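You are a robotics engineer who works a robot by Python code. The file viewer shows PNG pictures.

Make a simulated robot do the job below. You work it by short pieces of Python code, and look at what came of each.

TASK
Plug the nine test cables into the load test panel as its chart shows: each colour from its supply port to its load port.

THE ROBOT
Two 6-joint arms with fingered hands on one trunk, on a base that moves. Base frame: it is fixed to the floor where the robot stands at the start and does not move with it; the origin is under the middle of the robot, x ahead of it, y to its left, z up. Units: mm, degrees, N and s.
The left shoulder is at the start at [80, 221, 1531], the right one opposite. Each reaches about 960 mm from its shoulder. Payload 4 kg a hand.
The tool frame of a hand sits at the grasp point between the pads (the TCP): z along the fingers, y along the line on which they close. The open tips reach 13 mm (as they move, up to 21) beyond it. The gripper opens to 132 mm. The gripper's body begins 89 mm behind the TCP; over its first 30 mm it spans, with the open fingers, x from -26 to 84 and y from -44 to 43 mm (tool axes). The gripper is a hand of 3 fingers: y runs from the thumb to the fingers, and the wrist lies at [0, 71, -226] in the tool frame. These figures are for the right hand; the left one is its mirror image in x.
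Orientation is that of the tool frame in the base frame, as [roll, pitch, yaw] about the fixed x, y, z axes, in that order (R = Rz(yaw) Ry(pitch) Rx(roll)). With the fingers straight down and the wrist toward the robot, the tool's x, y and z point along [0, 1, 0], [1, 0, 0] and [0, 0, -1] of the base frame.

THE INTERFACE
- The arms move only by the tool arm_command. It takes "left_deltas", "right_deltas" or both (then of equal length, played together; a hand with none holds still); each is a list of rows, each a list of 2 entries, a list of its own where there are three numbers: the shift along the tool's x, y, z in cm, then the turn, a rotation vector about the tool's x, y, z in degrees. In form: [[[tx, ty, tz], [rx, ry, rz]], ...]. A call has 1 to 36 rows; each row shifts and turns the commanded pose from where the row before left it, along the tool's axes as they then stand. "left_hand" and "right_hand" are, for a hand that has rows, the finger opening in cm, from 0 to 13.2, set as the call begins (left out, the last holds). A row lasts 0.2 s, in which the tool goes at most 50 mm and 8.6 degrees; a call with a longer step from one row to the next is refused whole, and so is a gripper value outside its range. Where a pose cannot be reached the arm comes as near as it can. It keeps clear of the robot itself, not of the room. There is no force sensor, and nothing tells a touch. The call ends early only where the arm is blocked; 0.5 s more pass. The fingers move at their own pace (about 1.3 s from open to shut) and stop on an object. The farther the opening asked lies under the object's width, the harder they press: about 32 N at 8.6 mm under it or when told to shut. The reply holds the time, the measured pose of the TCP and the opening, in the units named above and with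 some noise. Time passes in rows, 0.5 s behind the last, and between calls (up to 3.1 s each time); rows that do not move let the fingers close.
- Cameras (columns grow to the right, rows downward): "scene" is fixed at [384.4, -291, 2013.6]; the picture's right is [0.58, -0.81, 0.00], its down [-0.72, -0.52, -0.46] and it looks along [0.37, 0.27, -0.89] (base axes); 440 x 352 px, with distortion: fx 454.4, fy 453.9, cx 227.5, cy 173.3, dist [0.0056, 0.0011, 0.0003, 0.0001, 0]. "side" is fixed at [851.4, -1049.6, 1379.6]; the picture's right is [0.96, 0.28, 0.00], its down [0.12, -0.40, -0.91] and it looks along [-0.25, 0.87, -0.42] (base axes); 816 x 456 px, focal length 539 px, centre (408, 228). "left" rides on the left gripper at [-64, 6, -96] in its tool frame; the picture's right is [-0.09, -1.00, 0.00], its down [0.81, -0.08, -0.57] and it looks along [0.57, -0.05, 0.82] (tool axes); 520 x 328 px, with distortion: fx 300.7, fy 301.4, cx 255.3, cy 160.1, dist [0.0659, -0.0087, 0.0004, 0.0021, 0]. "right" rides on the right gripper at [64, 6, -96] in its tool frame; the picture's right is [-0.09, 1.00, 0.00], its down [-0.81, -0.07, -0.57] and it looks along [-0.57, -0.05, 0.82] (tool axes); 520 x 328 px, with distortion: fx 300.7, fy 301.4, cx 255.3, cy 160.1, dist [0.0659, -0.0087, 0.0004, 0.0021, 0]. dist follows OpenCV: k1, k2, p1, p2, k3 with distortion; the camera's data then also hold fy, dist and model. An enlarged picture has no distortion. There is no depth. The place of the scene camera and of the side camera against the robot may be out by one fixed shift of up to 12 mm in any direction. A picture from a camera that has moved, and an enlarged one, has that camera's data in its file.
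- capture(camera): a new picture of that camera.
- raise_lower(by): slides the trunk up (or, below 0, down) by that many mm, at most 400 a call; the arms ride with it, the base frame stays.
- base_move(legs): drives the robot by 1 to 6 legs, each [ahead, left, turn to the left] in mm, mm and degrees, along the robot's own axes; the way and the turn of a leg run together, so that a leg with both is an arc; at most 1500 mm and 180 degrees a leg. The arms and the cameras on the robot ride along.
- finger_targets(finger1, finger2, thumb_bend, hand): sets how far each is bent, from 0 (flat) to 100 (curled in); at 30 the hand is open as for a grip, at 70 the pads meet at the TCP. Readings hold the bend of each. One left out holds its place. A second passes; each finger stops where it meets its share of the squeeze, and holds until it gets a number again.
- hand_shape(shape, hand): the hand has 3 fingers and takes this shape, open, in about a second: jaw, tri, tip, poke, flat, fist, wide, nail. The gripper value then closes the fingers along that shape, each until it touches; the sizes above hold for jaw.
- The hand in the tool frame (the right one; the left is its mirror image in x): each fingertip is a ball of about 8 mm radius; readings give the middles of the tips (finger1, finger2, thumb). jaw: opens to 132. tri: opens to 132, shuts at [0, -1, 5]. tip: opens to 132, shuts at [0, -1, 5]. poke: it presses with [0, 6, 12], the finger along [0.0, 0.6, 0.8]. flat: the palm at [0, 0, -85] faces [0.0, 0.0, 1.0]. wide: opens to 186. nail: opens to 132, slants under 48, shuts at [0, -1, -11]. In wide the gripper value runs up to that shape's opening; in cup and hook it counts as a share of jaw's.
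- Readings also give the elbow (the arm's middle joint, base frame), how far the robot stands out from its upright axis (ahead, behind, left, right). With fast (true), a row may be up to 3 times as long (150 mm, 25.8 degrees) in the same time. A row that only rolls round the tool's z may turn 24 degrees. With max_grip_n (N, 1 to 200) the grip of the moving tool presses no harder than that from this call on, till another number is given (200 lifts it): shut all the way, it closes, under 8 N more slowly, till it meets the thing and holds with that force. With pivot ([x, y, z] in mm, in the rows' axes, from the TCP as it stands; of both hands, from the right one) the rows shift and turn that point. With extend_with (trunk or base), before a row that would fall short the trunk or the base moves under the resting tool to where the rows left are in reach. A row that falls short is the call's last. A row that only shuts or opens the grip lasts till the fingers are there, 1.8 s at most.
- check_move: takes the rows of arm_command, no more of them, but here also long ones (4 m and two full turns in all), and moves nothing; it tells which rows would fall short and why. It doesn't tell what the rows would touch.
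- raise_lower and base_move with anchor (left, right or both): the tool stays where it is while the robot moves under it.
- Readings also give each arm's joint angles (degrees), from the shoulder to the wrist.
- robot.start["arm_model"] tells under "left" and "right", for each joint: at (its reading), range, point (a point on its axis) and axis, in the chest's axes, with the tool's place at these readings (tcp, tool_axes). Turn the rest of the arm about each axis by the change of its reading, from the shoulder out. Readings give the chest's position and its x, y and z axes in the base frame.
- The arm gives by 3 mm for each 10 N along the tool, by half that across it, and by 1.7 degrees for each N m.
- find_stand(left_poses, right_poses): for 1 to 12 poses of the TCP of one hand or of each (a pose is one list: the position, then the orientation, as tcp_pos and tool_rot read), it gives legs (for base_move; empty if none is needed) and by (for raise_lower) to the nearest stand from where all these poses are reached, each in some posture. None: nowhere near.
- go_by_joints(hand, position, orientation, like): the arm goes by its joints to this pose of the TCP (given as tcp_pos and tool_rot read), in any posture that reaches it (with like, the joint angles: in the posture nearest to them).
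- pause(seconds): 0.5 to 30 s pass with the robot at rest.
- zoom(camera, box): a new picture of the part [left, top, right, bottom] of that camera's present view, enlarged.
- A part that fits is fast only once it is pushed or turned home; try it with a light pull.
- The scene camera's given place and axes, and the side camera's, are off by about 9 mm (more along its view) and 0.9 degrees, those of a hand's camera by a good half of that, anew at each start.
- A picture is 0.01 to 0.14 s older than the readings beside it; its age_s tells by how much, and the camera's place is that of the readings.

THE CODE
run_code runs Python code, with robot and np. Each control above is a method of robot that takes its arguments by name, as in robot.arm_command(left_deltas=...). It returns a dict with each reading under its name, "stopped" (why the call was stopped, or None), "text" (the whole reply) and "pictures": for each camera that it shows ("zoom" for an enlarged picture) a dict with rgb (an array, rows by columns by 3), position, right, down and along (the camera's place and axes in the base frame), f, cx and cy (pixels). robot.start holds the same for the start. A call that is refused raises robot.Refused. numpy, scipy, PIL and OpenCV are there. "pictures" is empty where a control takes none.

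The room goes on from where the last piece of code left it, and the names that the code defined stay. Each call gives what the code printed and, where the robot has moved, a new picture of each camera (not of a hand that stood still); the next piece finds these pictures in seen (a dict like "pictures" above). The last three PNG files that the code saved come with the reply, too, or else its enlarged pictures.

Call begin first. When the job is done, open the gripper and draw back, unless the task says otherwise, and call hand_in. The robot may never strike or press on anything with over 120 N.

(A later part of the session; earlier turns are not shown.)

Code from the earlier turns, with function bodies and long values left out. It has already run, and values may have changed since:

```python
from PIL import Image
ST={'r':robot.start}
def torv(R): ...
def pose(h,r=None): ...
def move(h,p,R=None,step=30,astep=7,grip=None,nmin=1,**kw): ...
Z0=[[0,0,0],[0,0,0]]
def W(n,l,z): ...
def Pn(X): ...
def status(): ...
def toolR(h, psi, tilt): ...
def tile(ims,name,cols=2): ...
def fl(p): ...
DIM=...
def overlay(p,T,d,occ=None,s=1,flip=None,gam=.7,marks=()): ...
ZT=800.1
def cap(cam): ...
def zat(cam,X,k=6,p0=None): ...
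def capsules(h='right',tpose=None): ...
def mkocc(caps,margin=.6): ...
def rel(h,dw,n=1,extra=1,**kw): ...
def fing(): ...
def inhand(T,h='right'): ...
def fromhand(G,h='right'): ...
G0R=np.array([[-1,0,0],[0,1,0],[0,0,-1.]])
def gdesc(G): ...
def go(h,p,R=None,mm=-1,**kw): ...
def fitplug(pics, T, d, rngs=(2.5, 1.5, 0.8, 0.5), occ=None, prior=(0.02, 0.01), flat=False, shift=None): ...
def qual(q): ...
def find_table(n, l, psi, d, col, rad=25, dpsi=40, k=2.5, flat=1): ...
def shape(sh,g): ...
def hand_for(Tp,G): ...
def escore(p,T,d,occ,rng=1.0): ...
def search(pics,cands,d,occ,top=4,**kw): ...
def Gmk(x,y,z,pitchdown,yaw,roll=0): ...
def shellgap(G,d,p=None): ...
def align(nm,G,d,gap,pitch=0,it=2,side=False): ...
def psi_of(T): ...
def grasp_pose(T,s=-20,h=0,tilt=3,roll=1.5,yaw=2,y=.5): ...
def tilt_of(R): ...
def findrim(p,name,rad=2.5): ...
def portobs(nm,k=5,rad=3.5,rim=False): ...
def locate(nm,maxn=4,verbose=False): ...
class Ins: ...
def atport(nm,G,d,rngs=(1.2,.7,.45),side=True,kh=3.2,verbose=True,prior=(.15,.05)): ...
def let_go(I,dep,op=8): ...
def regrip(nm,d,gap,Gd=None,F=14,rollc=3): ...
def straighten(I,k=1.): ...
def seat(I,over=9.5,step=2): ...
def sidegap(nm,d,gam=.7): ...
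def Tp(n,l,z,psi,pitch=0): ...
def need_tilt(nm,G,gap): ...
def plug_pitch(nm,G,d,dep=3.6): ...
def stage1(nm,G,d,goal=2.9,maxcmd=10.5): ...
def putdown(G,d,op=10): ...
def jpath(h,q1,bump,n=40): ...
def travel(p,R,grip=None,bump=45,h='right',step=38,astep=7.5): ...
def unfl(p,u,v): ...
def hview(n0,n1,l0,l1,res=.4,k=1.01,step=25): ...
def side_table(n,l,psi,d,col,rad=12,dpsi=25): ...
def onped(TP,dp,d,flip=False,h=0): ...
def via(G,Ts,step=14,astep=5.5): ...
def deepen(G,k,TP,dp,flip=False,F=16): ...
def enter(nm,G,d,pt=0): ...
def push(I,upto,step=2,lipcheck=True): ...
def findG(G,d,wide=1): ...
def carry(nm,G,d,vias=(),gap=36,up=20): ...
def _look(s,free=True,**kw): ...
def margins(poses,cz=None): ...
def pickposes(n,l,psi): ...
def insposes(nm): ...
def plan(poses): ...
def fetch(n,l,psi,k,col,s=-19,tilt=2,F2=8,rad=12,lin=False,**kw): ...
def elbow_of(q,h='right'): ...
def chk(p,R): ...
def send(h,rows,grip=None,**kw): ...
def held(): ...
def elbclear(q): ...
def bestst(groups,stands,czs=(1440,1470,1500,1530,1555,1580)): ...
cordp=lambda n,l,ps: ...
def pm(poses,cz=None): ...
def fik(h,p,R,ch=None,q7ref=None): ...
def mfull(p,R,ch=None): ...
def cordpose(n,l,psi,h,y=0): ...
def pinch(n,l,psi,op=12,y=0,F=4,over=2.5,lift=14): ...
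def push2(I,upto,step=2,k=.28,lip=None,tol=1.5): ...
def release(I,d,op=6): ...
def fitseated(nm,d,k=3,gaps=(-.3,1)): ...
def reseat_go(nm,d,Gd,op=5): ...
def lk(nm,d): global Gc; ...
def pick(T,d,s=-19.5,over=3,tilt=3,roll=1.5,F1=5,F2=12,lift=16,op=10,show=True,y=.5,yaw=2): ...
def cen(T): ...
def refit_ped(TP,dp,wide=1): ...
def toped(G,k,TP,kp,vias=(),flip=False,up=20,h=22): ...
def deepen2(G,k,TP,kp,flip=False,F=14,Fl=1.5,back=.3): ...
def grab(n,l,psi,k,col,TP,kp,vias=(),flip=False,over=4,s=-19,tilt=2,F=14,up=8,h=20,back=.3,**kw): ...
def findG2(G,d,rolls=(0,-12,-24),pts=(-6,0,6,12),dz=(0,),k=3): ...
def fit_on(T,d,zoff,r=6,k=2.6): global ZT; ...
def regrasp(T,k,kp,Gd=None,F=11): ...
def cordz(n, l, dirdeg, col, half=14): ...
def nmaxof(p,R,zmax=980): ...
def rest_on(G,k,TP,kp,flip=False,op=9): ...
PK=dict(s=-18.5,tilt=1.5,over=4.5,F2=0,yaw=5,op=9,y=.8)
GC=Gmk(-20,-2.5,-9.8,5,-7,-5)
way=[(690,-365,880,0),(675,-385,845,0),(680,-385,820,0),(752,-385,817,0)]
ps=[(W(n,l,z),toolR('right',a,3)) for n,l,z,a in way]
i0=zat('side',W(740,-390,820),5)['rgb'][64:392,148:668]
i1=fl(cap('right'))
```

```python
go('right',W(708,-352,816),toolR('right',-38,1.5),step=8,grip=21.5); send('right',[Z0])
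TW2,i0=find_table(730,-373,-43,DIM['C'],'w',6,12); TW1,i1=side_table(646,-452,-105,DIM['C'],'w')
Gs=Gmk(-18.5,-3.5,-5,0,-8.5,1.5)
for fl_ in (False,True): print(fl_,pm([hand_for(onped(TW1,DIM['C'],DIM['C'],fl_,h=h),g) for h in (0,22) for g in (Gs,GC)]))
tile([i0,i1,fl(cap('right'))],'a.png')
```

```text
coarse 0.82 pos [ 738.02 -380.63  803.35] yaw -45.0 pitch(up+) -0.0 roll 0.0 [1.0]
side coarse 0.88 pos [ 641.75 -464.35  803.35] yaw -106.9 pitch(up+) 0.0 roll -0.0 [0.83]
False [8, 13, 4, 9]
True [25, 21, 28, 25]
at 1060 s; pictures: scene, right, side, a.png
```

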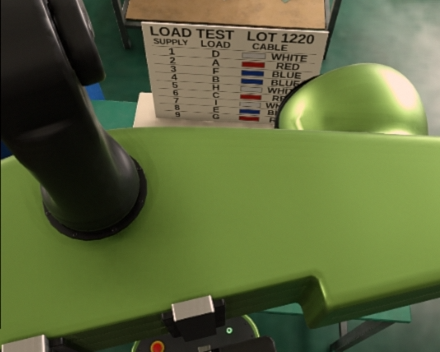

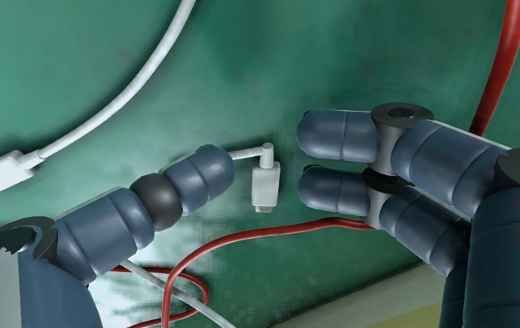

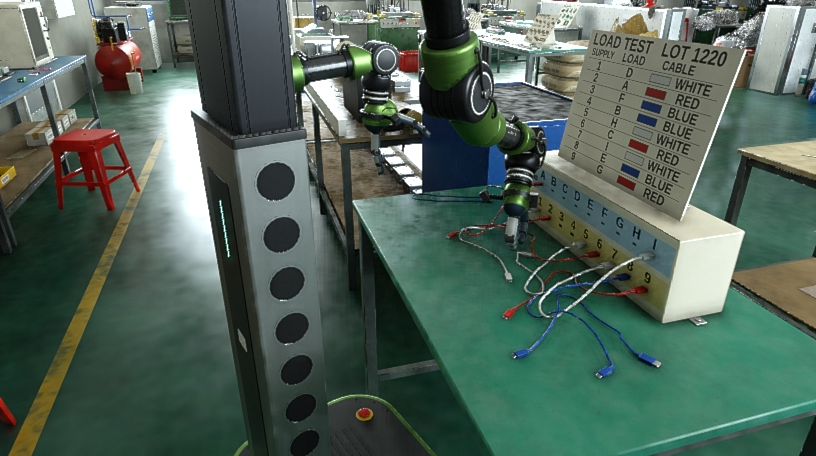

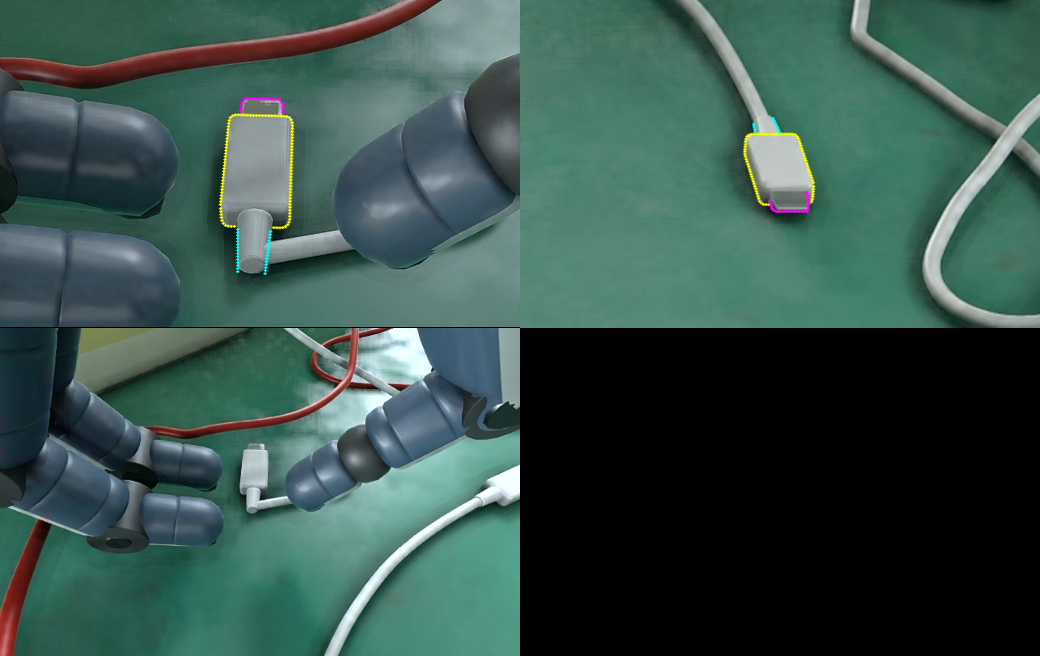

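```python
PK2={k:v for k,v in PK.items()}
T,G,ims=pick(TW2,DIM['C'],**PK2); ims=ims[-1:]
if T is not None:
    via(G,[Tp(715,-375,818,-35),Tp(680,-400,822,15),Tp(655,-430,824,60),onped(TW1,DIM['C'],DIM['C'],True,h=16)],step=10); send('right',[Z0])
    G,q,i1=findG(G,DIM['C'],.7); ims.append(i1)
    TP,ip=refit_ped(TW1,DIM['C']); ims.append(ip)
    if ST['pedq']<.75: TP=TW1
    if held(): T,q,i2=rest_on(G,'C',TP,'C',flip=True); ims+=i2
    else: print('LOST')
tile(ims,'a.png')
```

```text
down [ 726.18 -367.84  797.6 ] inhand [-17.68  -3.26  -5.25] rot(roll,pitch,yaw in plug axes) [ 1.56  1.18 -4.89] [1.0]
down [ 725.57 -366.75  797.4 ] inhand [-19.43  -3.08  -5.1 ] rot(roll,pitch,yaw in plug axes) [ 1.52  1.88 -5.03] [0.97]
down [ 723.34 -367.47  797.9 ] inhand [-20.82  -1.96  -4.9 ] rot(roll,pitch,yaw in plug axes) [ 1.19  1.29 -5.03] [0.97]
w 11.7 tips [[12.0, 11.9, -11.9], [-12.0, 11.0, -11.9], [0.2, -12.7, -14.3]]
t1069.3 pos [ 734.02 -382.55  805.59] yaw -54.6 pitch(up+) 15.4 roll -2.8 | inhand [-18.35  -4.71  -9.16] rot(roll,pitch,yaw in plug axes) [ -3.54 -13.53 -15.04] sh [0. 0. 0.] [0.57]
t1070.3 pos [ 732.59 -387.52  810.2 ] yaw -54.0 pitch(up+) 7.7 roll 5.9 | inhand [-20.97  -4.83  -5.5 ] rot(roll,pitch,yaw in plug axes) [  6.25  -6.95 -13.8 ] sh [0. 0. 0.] [0.58]
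NOT HELD w 8.6 tips [[12.6, 10.8, -12.4], [-12.4, 11.4, -10.8], [0.2, -12.6, -12.8]]
at 1070 s; pictures: scene, right, side, a.png
```

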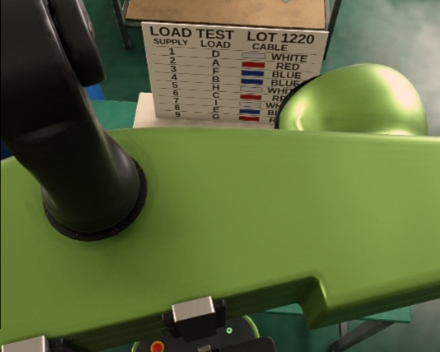

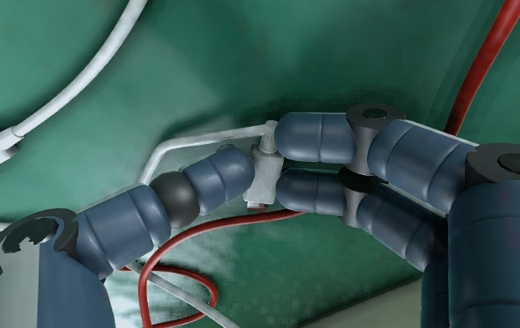

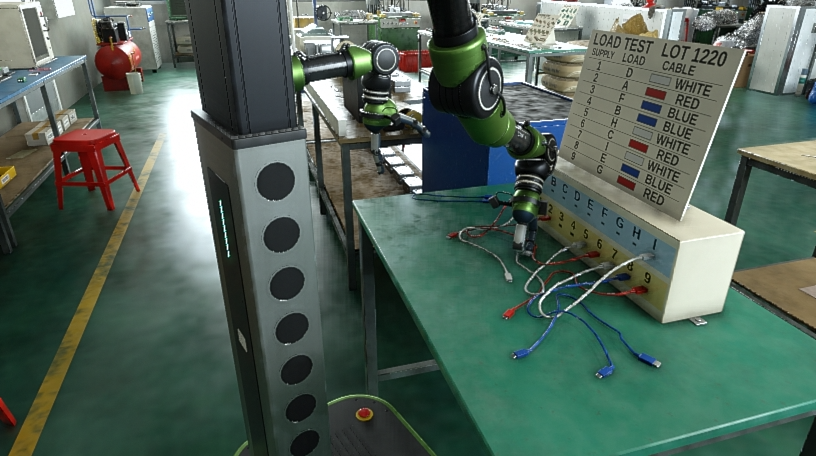

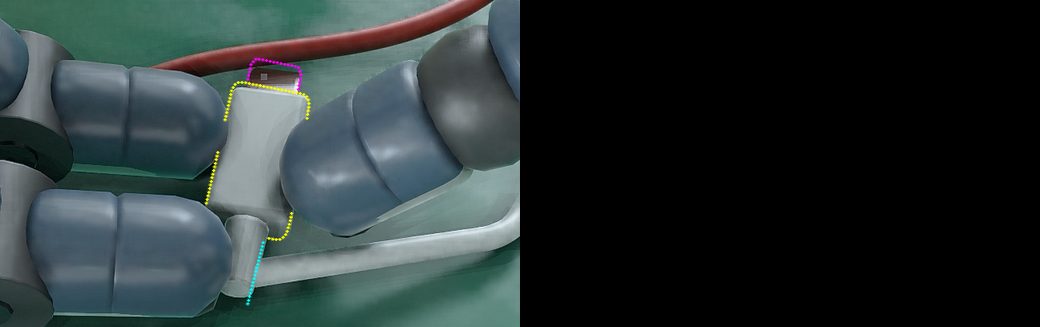

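```python
G,q,i0=findG2(Gmk(-19.5,-4.5,-5.8,0,-12,2),DIM['C'],rolls=(0,),pts=(-4,0,4)); ims=[i0]
if held() and q>.65:
    via(G,[Tp(715,-378,816,-40),Tp(680,-400,820,15),Tp(655,-430,822,60),onped(TW1,DIM['C'],DIM['C'],True,h=14)],step=10); send('right',[Z0])
    G,q,i1=findG(G,DIM['C'],.7); ims.append(i1)
    TP,ip=refit_ped(TW1,DIM['C']); ims.append(ip)
    if ST['pedq']<.75: TP=TW1
    if held(): T,q,i2=rest_on(G,'C',TP,'C',flip=True); ims+=i2
    else: print('LOST')
tile(ims,'a.png')
```

```text
inhand [-19.39  -4.67  -6.11] rot(roll,pitch,yaw in plug axes) [  3.31  -0.6  -13.23] [0.87] w 8.6 tips [[12.6, 10.8, -12.4], [-12.4, 11.4, -10.8], [0.2, -12.6, -12.8]]
inhand [-19.41  -5.    -5.57] rot(roll,pitch,yaw in plug axes) [  2.26   0.79 -13.7 ] [0.95] w 8.5 tips [[12.6, 10.8, -12.4], [-11.3, 10.3, -11.2], [0.2, -12.6, -12.8]]
ped pos [ 641.88 -464.48  803.35] yaw -106.1 pitch(up+) 0.0 roll -0.0 moved [ 0.1  0.2 -0. ] [0.81] (18, 21)
on ped pos [ 650.46 -435.83  809.89] yaw 55.9 pitch(up+) -0.3 roll -0.0 [0.93] inhand [-23.73  -5.67  -6.11] rot(roll,pitch,yaw in plug axes) [  1.84   1.56 -30.96]
at 1082 s; pictures: scene, right, side, a.png
```

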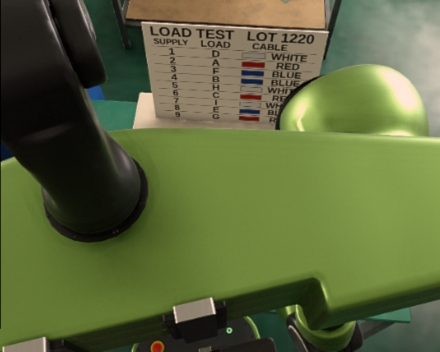

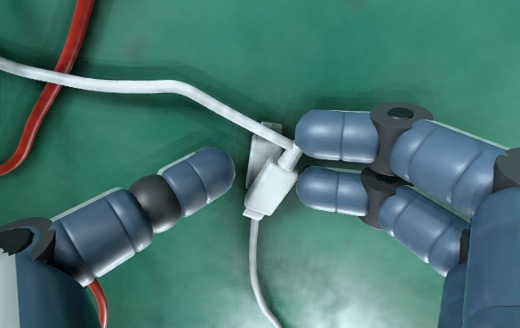

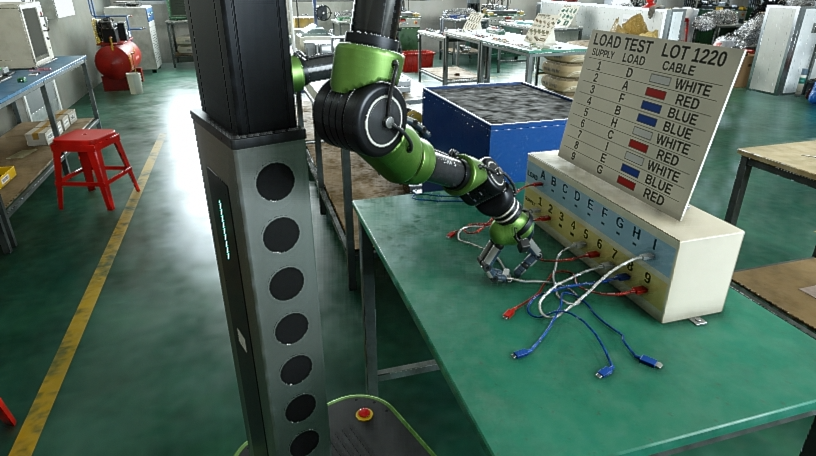

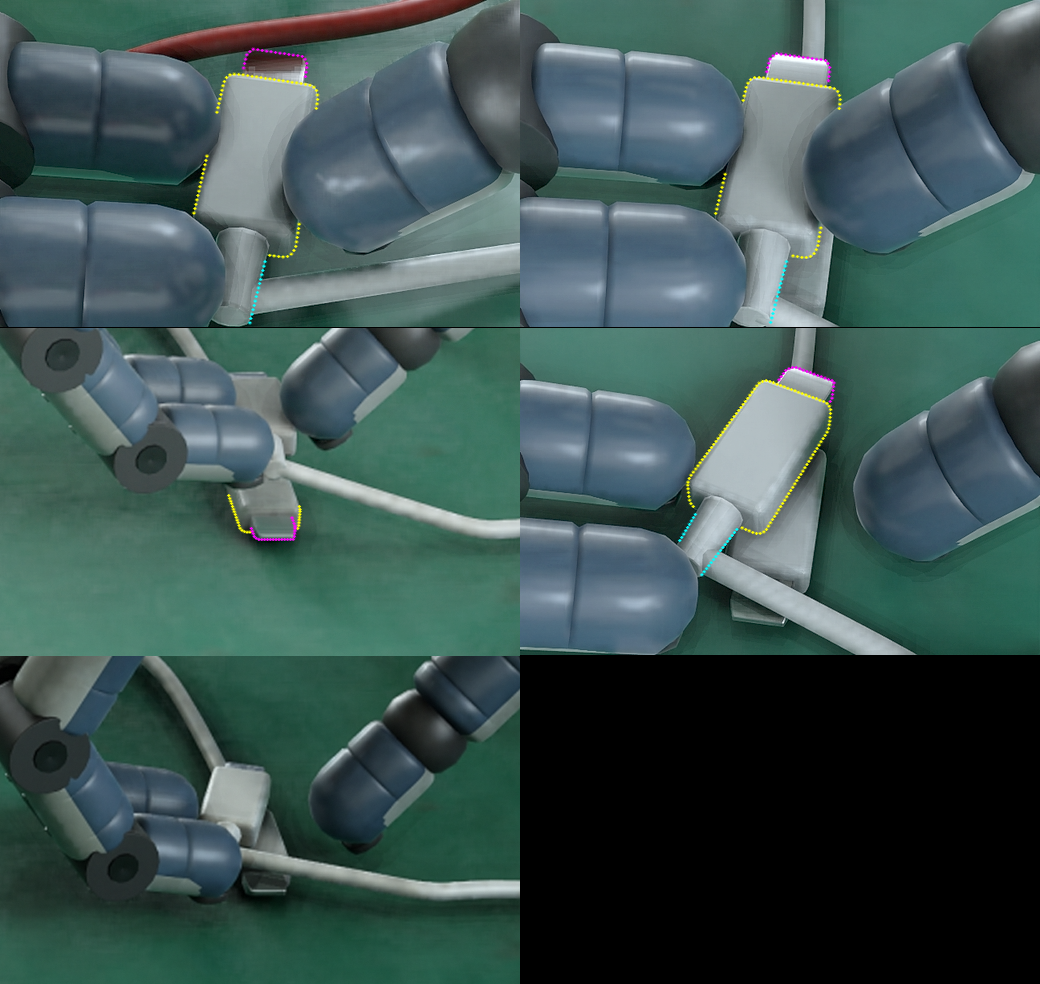

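```python
Tq=onped(TP,DIM['C'],DIM['C'],True,h=0); off=Tq[1].T@(T[0]-Tq[0]); print(off)
Tt=(Tq[0]+Tq[1]@[off[0]-.5,.8,0],Tq[1]); Gd=Gmk(-20,-2.5,-10.3,5,-9,-4)
go('right',*hand_for(Tt,Gd),step=2.5,astep=3); send('right',[Z0])
T,q,i0=fit_on(T,DIM['C'],6.5,r=3)
send('right',[Z0],grip=0,max_grip_n=4); send('right',[Z0]*3); G,q,i1=findG2(Gd,DIM['C'],rolls=(0,),pts=(0,))
tile([i0,i1,zat('side',T[0],10)['rgb'][64:392,148:668]],'a.png')
```

```text
[ 5.82 -0.03  0.04]
on ped pos [ 654.57 -433.65  810.01] yaw 46.2 pitch(up+) -0.3 roll 0.3 [0.9] inhand [-23.12  -7.5   -7.56] rot(roll,pitch,yaw in plug axes) [ -4.58   4.26 -35.97]
inhand [-18.3   -5.3  -11.14] rot(roll,pitch,yaw in plug axes) [-23.51   0.76 -15.99] [0.25] w 7.2 tips [[11.5, 12.5, -10.6], [-12.0, 10.7, -11.0], [0.2, -12.7, -11.9]]
at 1086 s; pictures: scene, right, side, a.png
```

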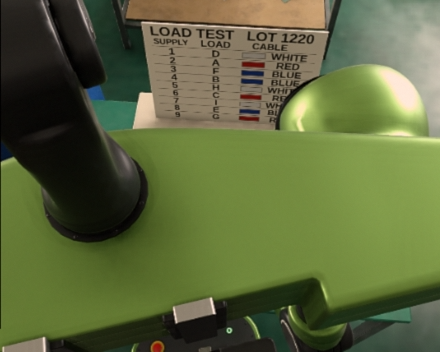

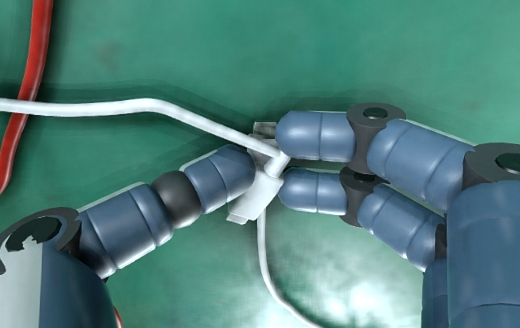

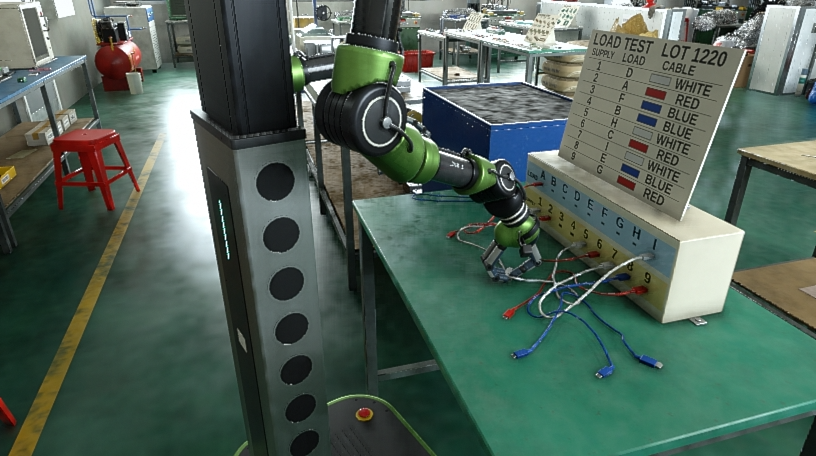

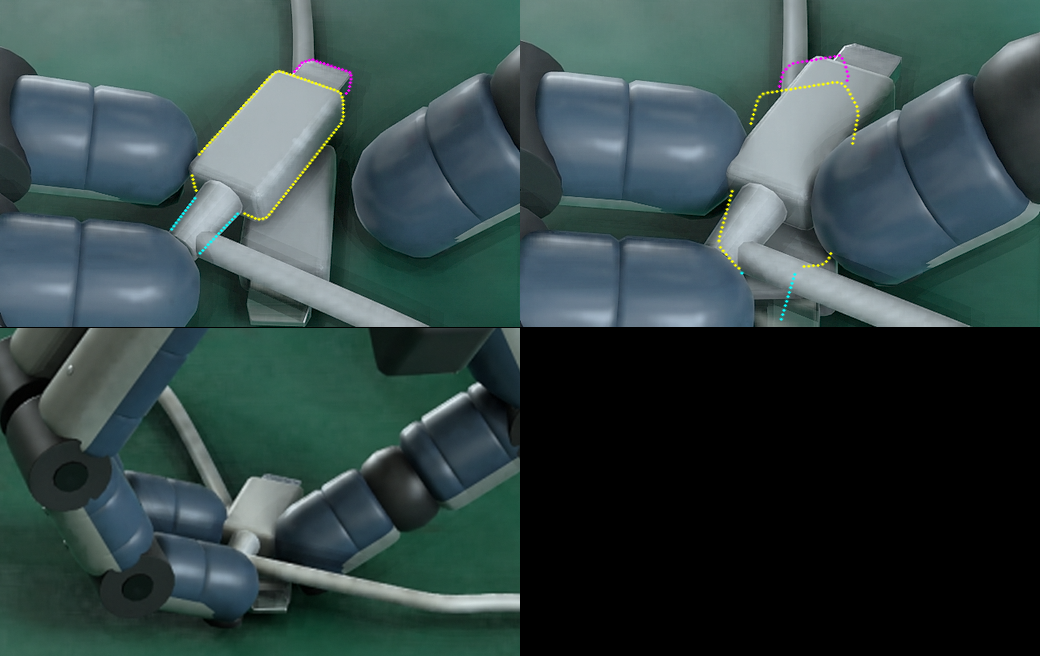

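```python
G,q,i0=findG2(Gmk(-24,-9,-8.5,4,-35,-4),DIM['C'],rolls=(0,),pts=(0,))
rel('right',[0,0,14],n=2); print(fing())
Tn=Tp(600,-400,ZT+3.25+14,60); Gl=(G[0],Gmk(0,0,0,3,-35,-3)[1])
go('right',*hand_for(Tn,Gl),step=8); p,R=hand_for(Tp(600,-400,ZT+3.25,60),Gl); p[2]=max(p[2],ZT+1); go('right',p,R,step=5)
send('right',[Z0]*3,grip=26,max_grip_n=200); rel('right',[0,0,35],n=3); send('right',[Z0])
tile([i0,fl(cap('right'))],'a.png'); Image.fromarray(hview(560,720,-520,-340,res=.25,step=10)).save('b.png')
```

```text
inhand [-28.61 -12.79  -3.74] rot(roll,pitch,yaw in plug axes) [ -6.15   4.6  -34.94] [0.71] w 7.2 tips [[11.5, 12.5, -10.6], [-12.0, 10.7, -11.0], [0.2, -12.7, -11.9]]
w 6.4 tips [[12.5, 10.6, -11.3], [-12.0, 10.7, -11.0], [0.2, -12.7, -11.9]]
at 1093 s; pictures: scene, right, side, a.png, b.png
```

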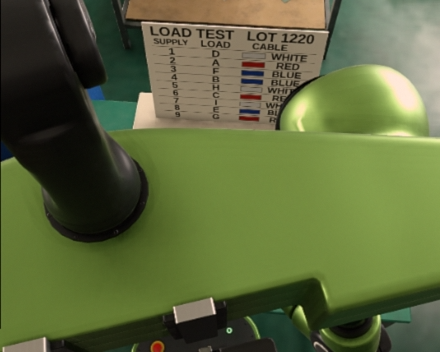

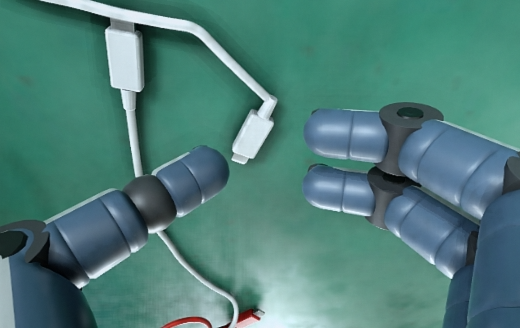

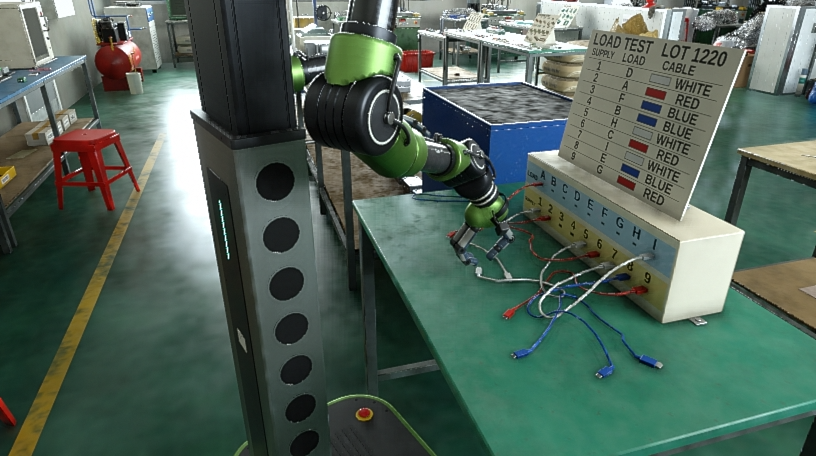

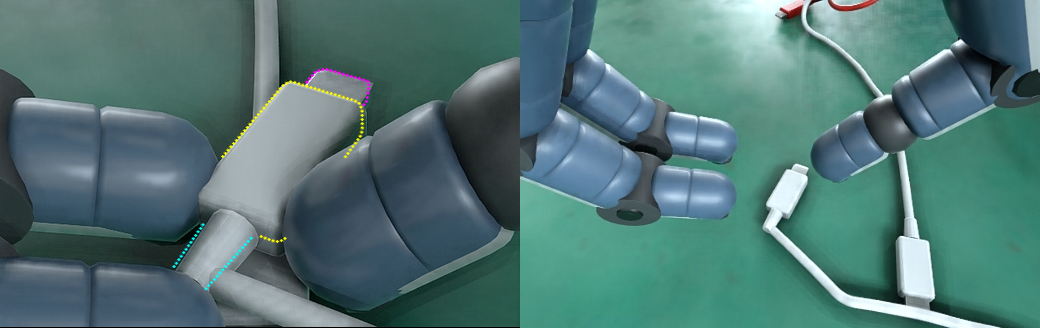

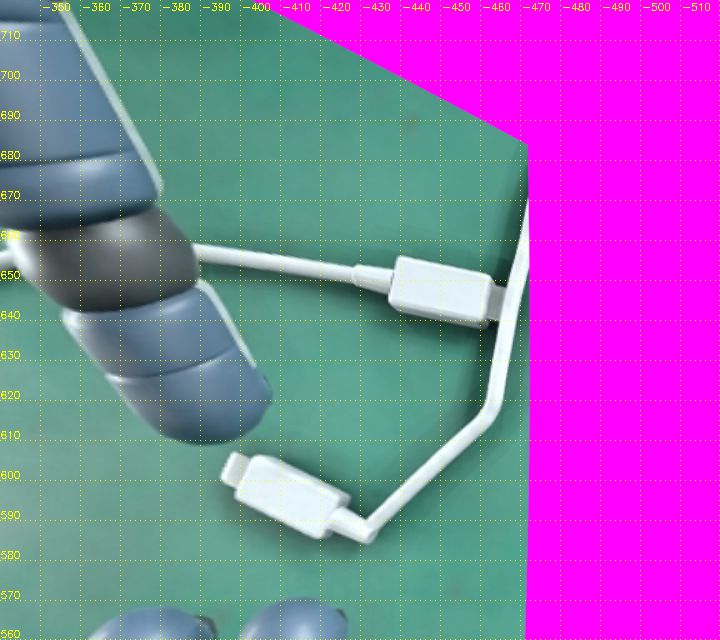

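```python
def pick(T,d,s=-19.5,over=3,tilt=3,roll=1.5,F1=5,F2=12,lift=16,op=10,show=True,y=.5,yaw=2):
    shape('nail',d['W']+op)
    p,R=grasp_pose(T,s,16,tilt,roll,yaw,y); go('right',p,R,step=12); send('right',[Z0])
    pc=zat('right',T[0]+T[1]@[-12,0,0],2.5); occ=mkocc(capsules()); T2,_,q=fitplug([pc],T,d,(2.5,1.2,.6),occ=occ,flat=1); ims=[overlay(pc,T2,d,occ)]
    if qual(q)[0]>.6: T=T2
    else: print('refit poor',qual(q)); return None,None,ims
    p,R=grasp_pose(T,s,-over,tilt,roll,yaw,y); move('right',p,R,step=5); send('right',[Z0])
    for it in range(3):
        pc=zat('right',T[0]+T[1]@[-12,0,0],2.5); T,_,q=fitplug([pc],T,d,(2,1,.5),occ=mkocc(capsules()),flat=.3); G=inhand(T); print('down',Pn(pose('right')[0]),gdesc(G),qual(q))
        ex=G[0][0]-s; ey=G[0][1]+2
        if it==2 or qual(q)[0]<.7 or (-1.1<ex<1.3 and abs(ey)<1.8): break
        dv=pose('right')[1]@np.array([ex,ey,0]); dv[2]=0; p=np.r_[pose('right')[0][:2],p[2]]+dv; move('right',p+[0,0,over+1.5],R,step=5); move('right',p,R,step=3); send('right',[Z0])
    send('right',[Z0],grip=0,max_grip_n=F1); send('right',[Z0]*3); print(fing())
    rel('right',[0,0,lift],n=2)
    w=torv(G0R.T@G[1]); G,q,i2=findG2(Gmk(G[0][0],G[0][1]-1.2,G[0][2],w[1],w[2]-4,w[0]),d,rolls=(0,),pts=(-3,0,3)); T=fromhand(G)
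    ims.append(i2); ok=held() and q>.55
    print('HELD' if ok else 'NOT HELD')
    return (T if ok else None),G,ims
TW2,i0=find_table(596,-413,65,DIM['C'],'w',8,15); TW1,i1=find_table(647,-450,-100,DIM['C'],'w',6,12)
go('right',*grasp_pose(TW2,-18.5,30,1.5,1.5,5,.8),step=12,grip=21.5)
T,G,ims=pick(TW2,DIM['C'],**PK); ims=[i1]+ims[-1:]
if T is not None:
    Tq=onped(TW1,DIM['C'],DIM['C'],True,h=14)
    via(G,[(Tq[0]+W(28,-8,2),Tq[1]),(Tq[0]+W(-4,0,0),Tq[1]),Tq],step=10); send('right',[Z0])
    G,q,i1=findG(G,DIM['C'],.7); ims.append(i1)
    TP,ip=refit_ped(TW1,DIM['C']); ims.append(ip)
    if ST['pedq']<.45 or np.linalg.norm(TP[0]-TW1[0])<2: TP=TW1
    if held(): T,q,i2=rest_on(G,'C',TP,'C',flip=True,op=3); ims+=i2
    else: print('LOST')
tile(ims,'a.png')
```

```text
coarse 0.82 pos [ 603.18 -398.26  803.35] yaw 63.6 pitch(up+) 0.0 roll -0.0 [0.52]
coarse 0.92 pos [ 643.96 -462.62  803.34] yaw -101.9 pitch(up+) 0.0 roll 0.0 [0.81]
refit poor [0.57]
at 1095 s; pictures: scene, right, side, a.png
```

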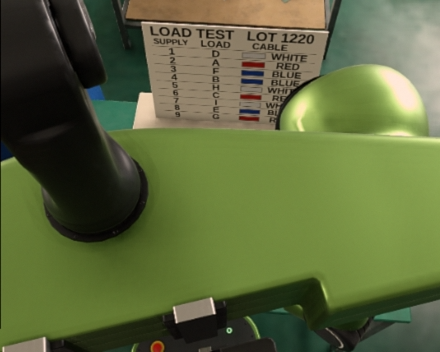

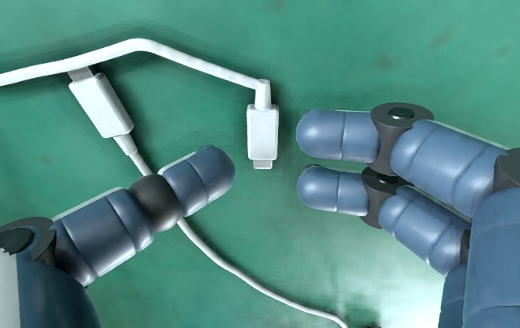

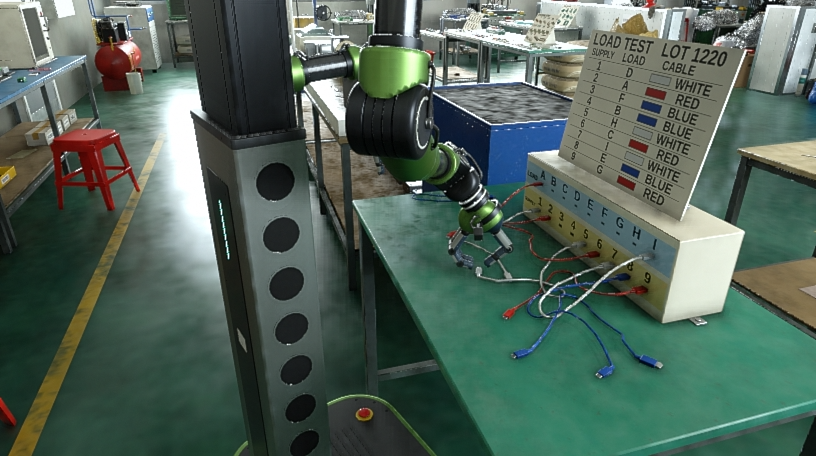

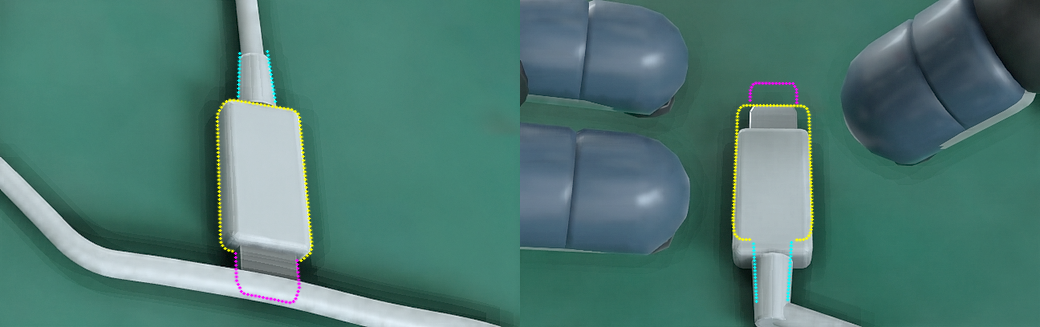

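```python
TW2,q,i0=fit_on(TW2,DIM['C'],0,r=7.5)
T,G,ims=pick(TW2,DIM['C'],**PK); ims=ims[-1:]
if T is not None:
    Tq=onped(TW1,DIM['C'],DIM['C'],True,h=14)
    via(G,[(Tq[0]+W(28,-8,2),Tq[1]),(Tq[0]+W(-4,0,0),Tq[1]),Tq],step=10); send('right',[Z0])
    G,q,i1=findG(G,DIM['C'],.7); ims.append(i1)
    TP,ip=refit_ped(TW1,DIM['C']); ims.append(ip)
    if ST['pedq']<.45 or np.linalg.norm(TP[0]-TW1[0])<2: TP=TW1
    if held(): T,q,i2=rest_on(G,'C',TP,'C',flip=True,op=3); ims+=i2
    else: print('LOST')
tile(ims,'a.png')
```

```text
on ped pos [ 599.46 -403.54  803.32] yaw 63.6 pitch(up+) -0.2 roll 0.0 [1.0] inhand [-11.61  -2.24  12.22] rot(roll,pitch,yaw in plug axes) [ 1.16  1.6  -5.07]
down [ 591.23 -419.24  798.1 ] inhand [-18.93  -2.2   -4.88] rot(roll,pitch,yaw in plug axes) [ 1.83  1.58 -5.06] [1.0]
w 10.1 tips [[12.4, 11.1, -12.0], [-11.6, 11.4, -10.8], [0.1, -13.0, -14.0]]
inhand [-17.45  -3.25  -5.8 ] rot(roll,pitch,yaw in plug axes) [ 0.8   0.6  -9.61] [0.94] w 7.7 tips [[11.3, 11.4, -10.7], [-11.6, 11.4, -10.8], [-0.5, -13.1, -13.6]]
HELD
inhand [-18.17  -1.32  -5.24] rot(roll,pitch,yaw in plug axes) [  1.03   6.69 -12.92] [0.55] w 0.2 tips [[11.5, 3.0, -11.2], [-11.5, 3.2, -10.5], [0.7, -5.7, -12.4]]
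ped pos [ 642.8  -463.19  803.35] yaw -102.8 pitch(up+) 0.1 roll -0.0 moved [ 0.8 -1.   0. ] [0.67] (23, 34)
LOST
at 1108 s; pictures: scene, right, side, a.png
```

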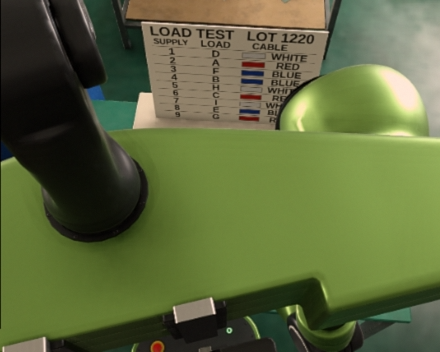

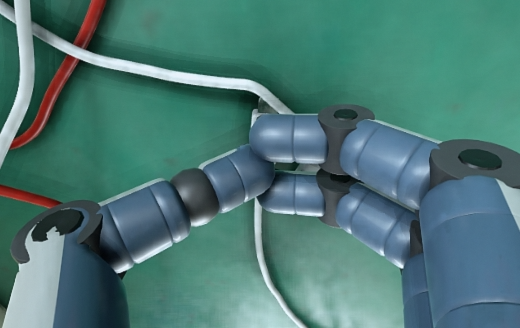

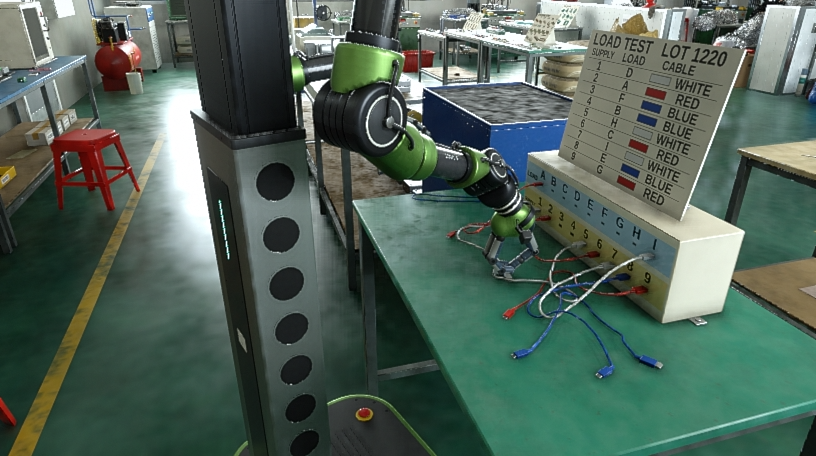

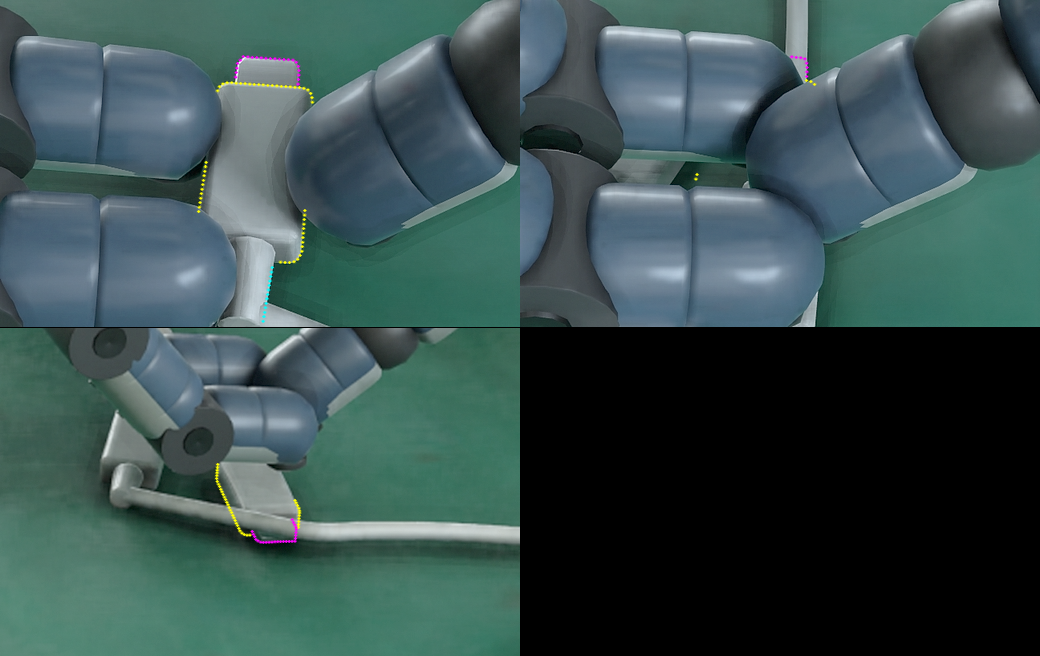

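```python
rel('right',[0,0,25],n=2); go('right',W(575,-470,895),toolR('right',10,1),step=22,grip=110,max_grip_n=200); send('right',[Z0])
Image.fromarray(hview(540,800,-640,-340,res=.28,step=20)).save('a.png')
```

```text
at 1114 s; pictures: scene, right, side, a.png
```

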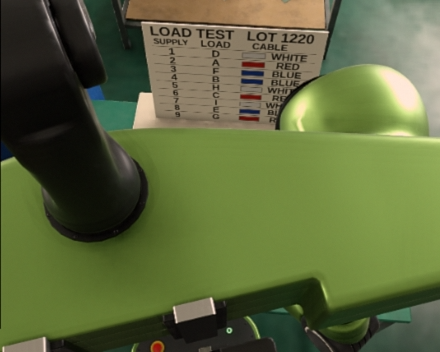

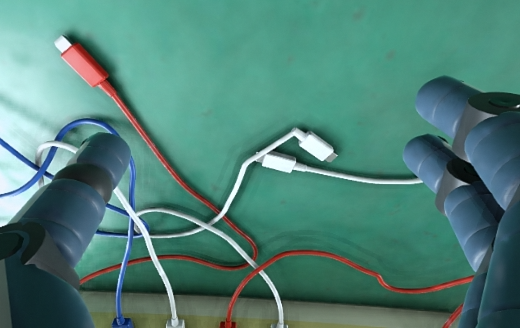

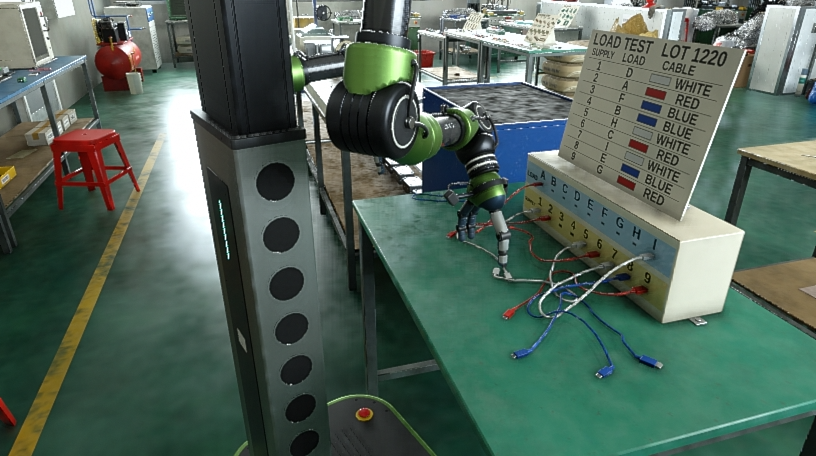

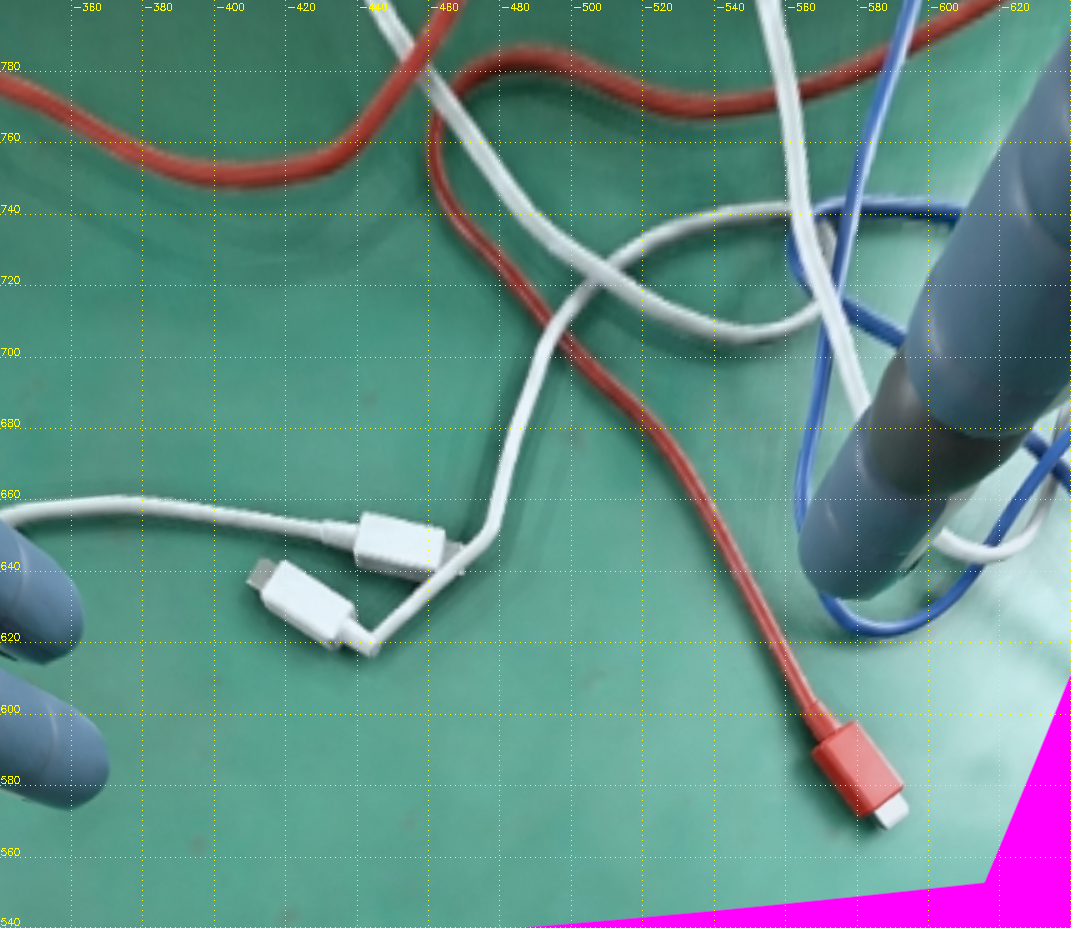

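```python
status(); print(Pn(pose('right')[0]))
go('right',W(645,-478,862),toolR('right',-15,1),step=20,grip=40); send('right',[Z0])
c,ims=cordz(680,-485,-15,'w',half=10)
tile(ims,'a.png')
```

```text
left [523.46 -74.97 980.8 ] [148.0, 0.0, 134.2] w 131.8 q [-4.8, -29.9, 0.0, 125.1, -0.1, -103.2, -0.2]
right [ 576.1  -469.74  894.2 ] [-179.7, 0.9, -137.9] w 108.9 q [-27.8, -24.6, 0.0, 106.6, -33.6, -104.5, -56.7]
base [421.0, -163.5, 49.4] chest [420.5, -163.2, 1561.3] t 1114.2
[ 576.1  -469.74  894.2 ]
[array([ 672.3, -482.7,  807.4]), array([ 679.9, -485.2,  807. ]), array([ 687.5, -487.8,  806.5])]
at 1116 s; pictures: scene, right, side, a.png
```

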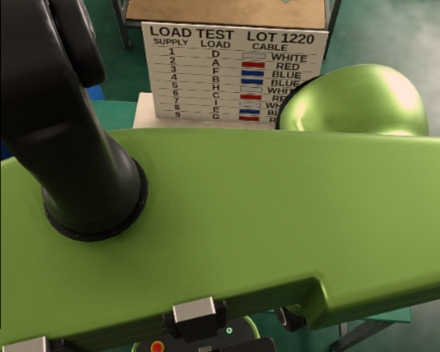

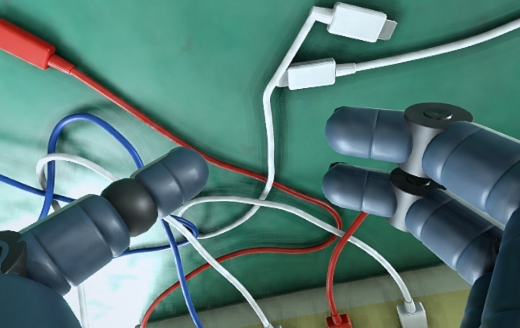

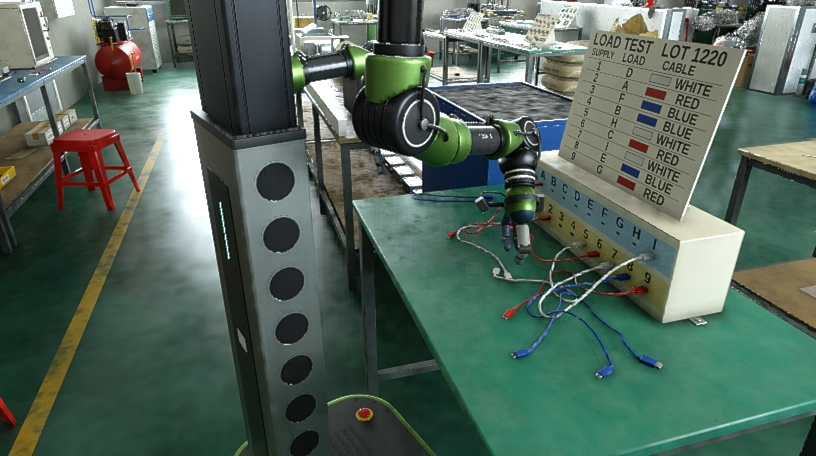

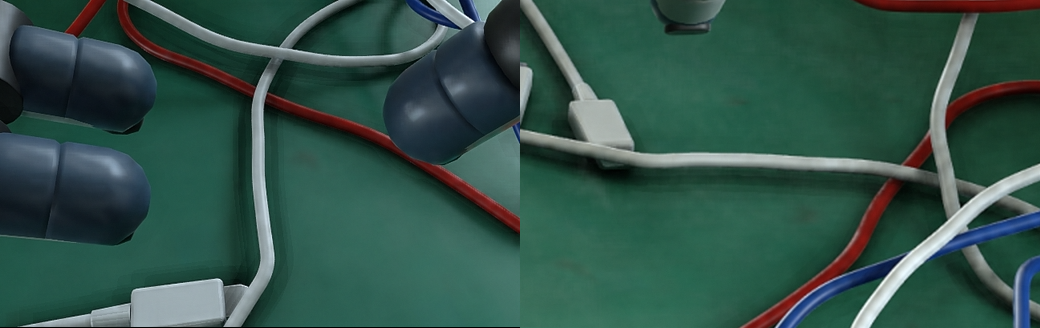

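```python
ims=pinch(681,-485.5,-18,op=13,over=.5,lift=10)
rel('right',W(-26,-5,0),n=4); i4=fl(cap('right'))
send('right',[Z0]*3,grip=30,max_grip_n=200); rel('right',[0,0,30],n=3); send('right',[Z0])
tile([ims[2],i4,fl(cap('right')),zat('side',W(630,-450,805),7)['rgb'][64:392,148:668]],'a.png')
```

```text
w 0.0 tips [[12.3, 3.2, -10.0], [-11.8, 4.4, -10.3], [-0.3, -8.6, -12.4]]
w 0.0 tips [[12.3, 3.2, -10.0], [-11.8, 4.4, -10.3], [-0.3, -8.6, -12.4]]
at 1128 s; pictures: scene, right, side, a.png
```

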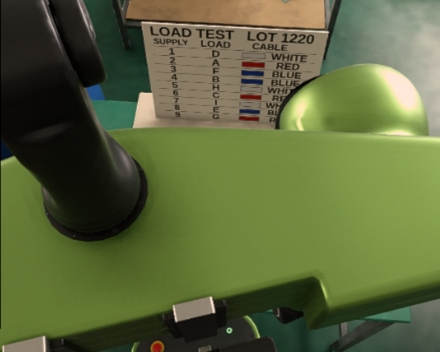

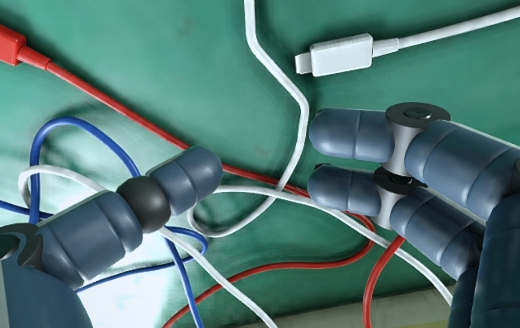

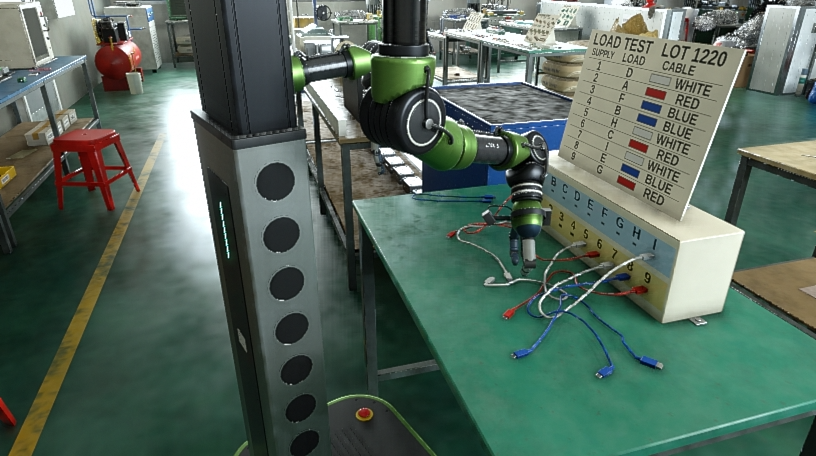

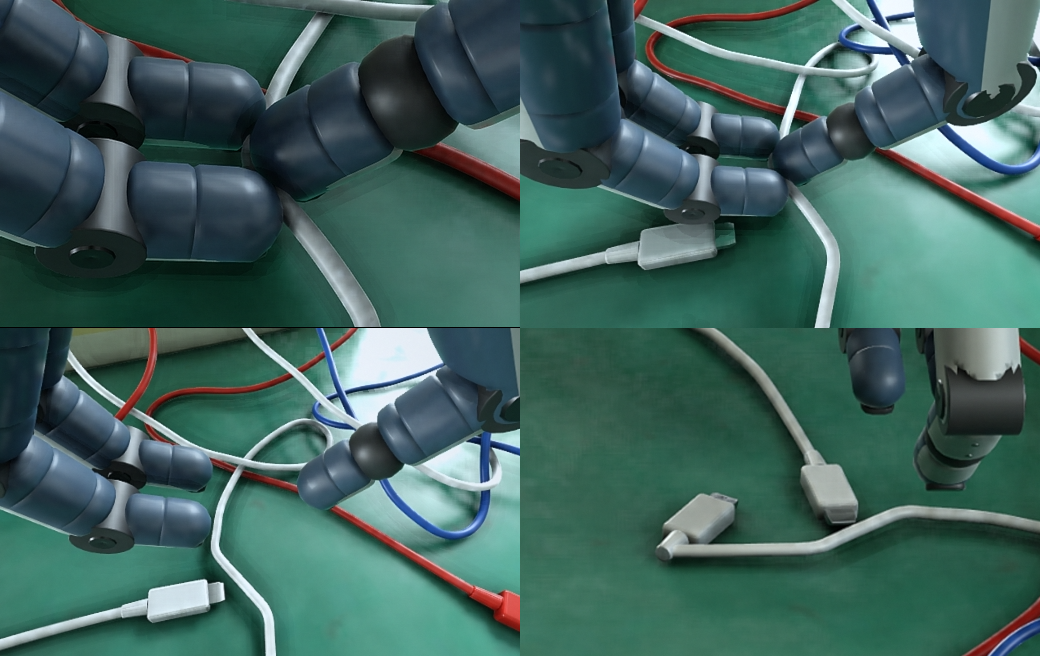

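```python
go('right',W(592,-462,838),toolR('right',68,1.5),step=18,grip=24); send('right',[Z0])
Image.fromarray(hview(560,700,-530,-390,res=.22,step=10)).save('a.png')
```

```text
at 1132 s; pictures: scene, right, side, a.png
```

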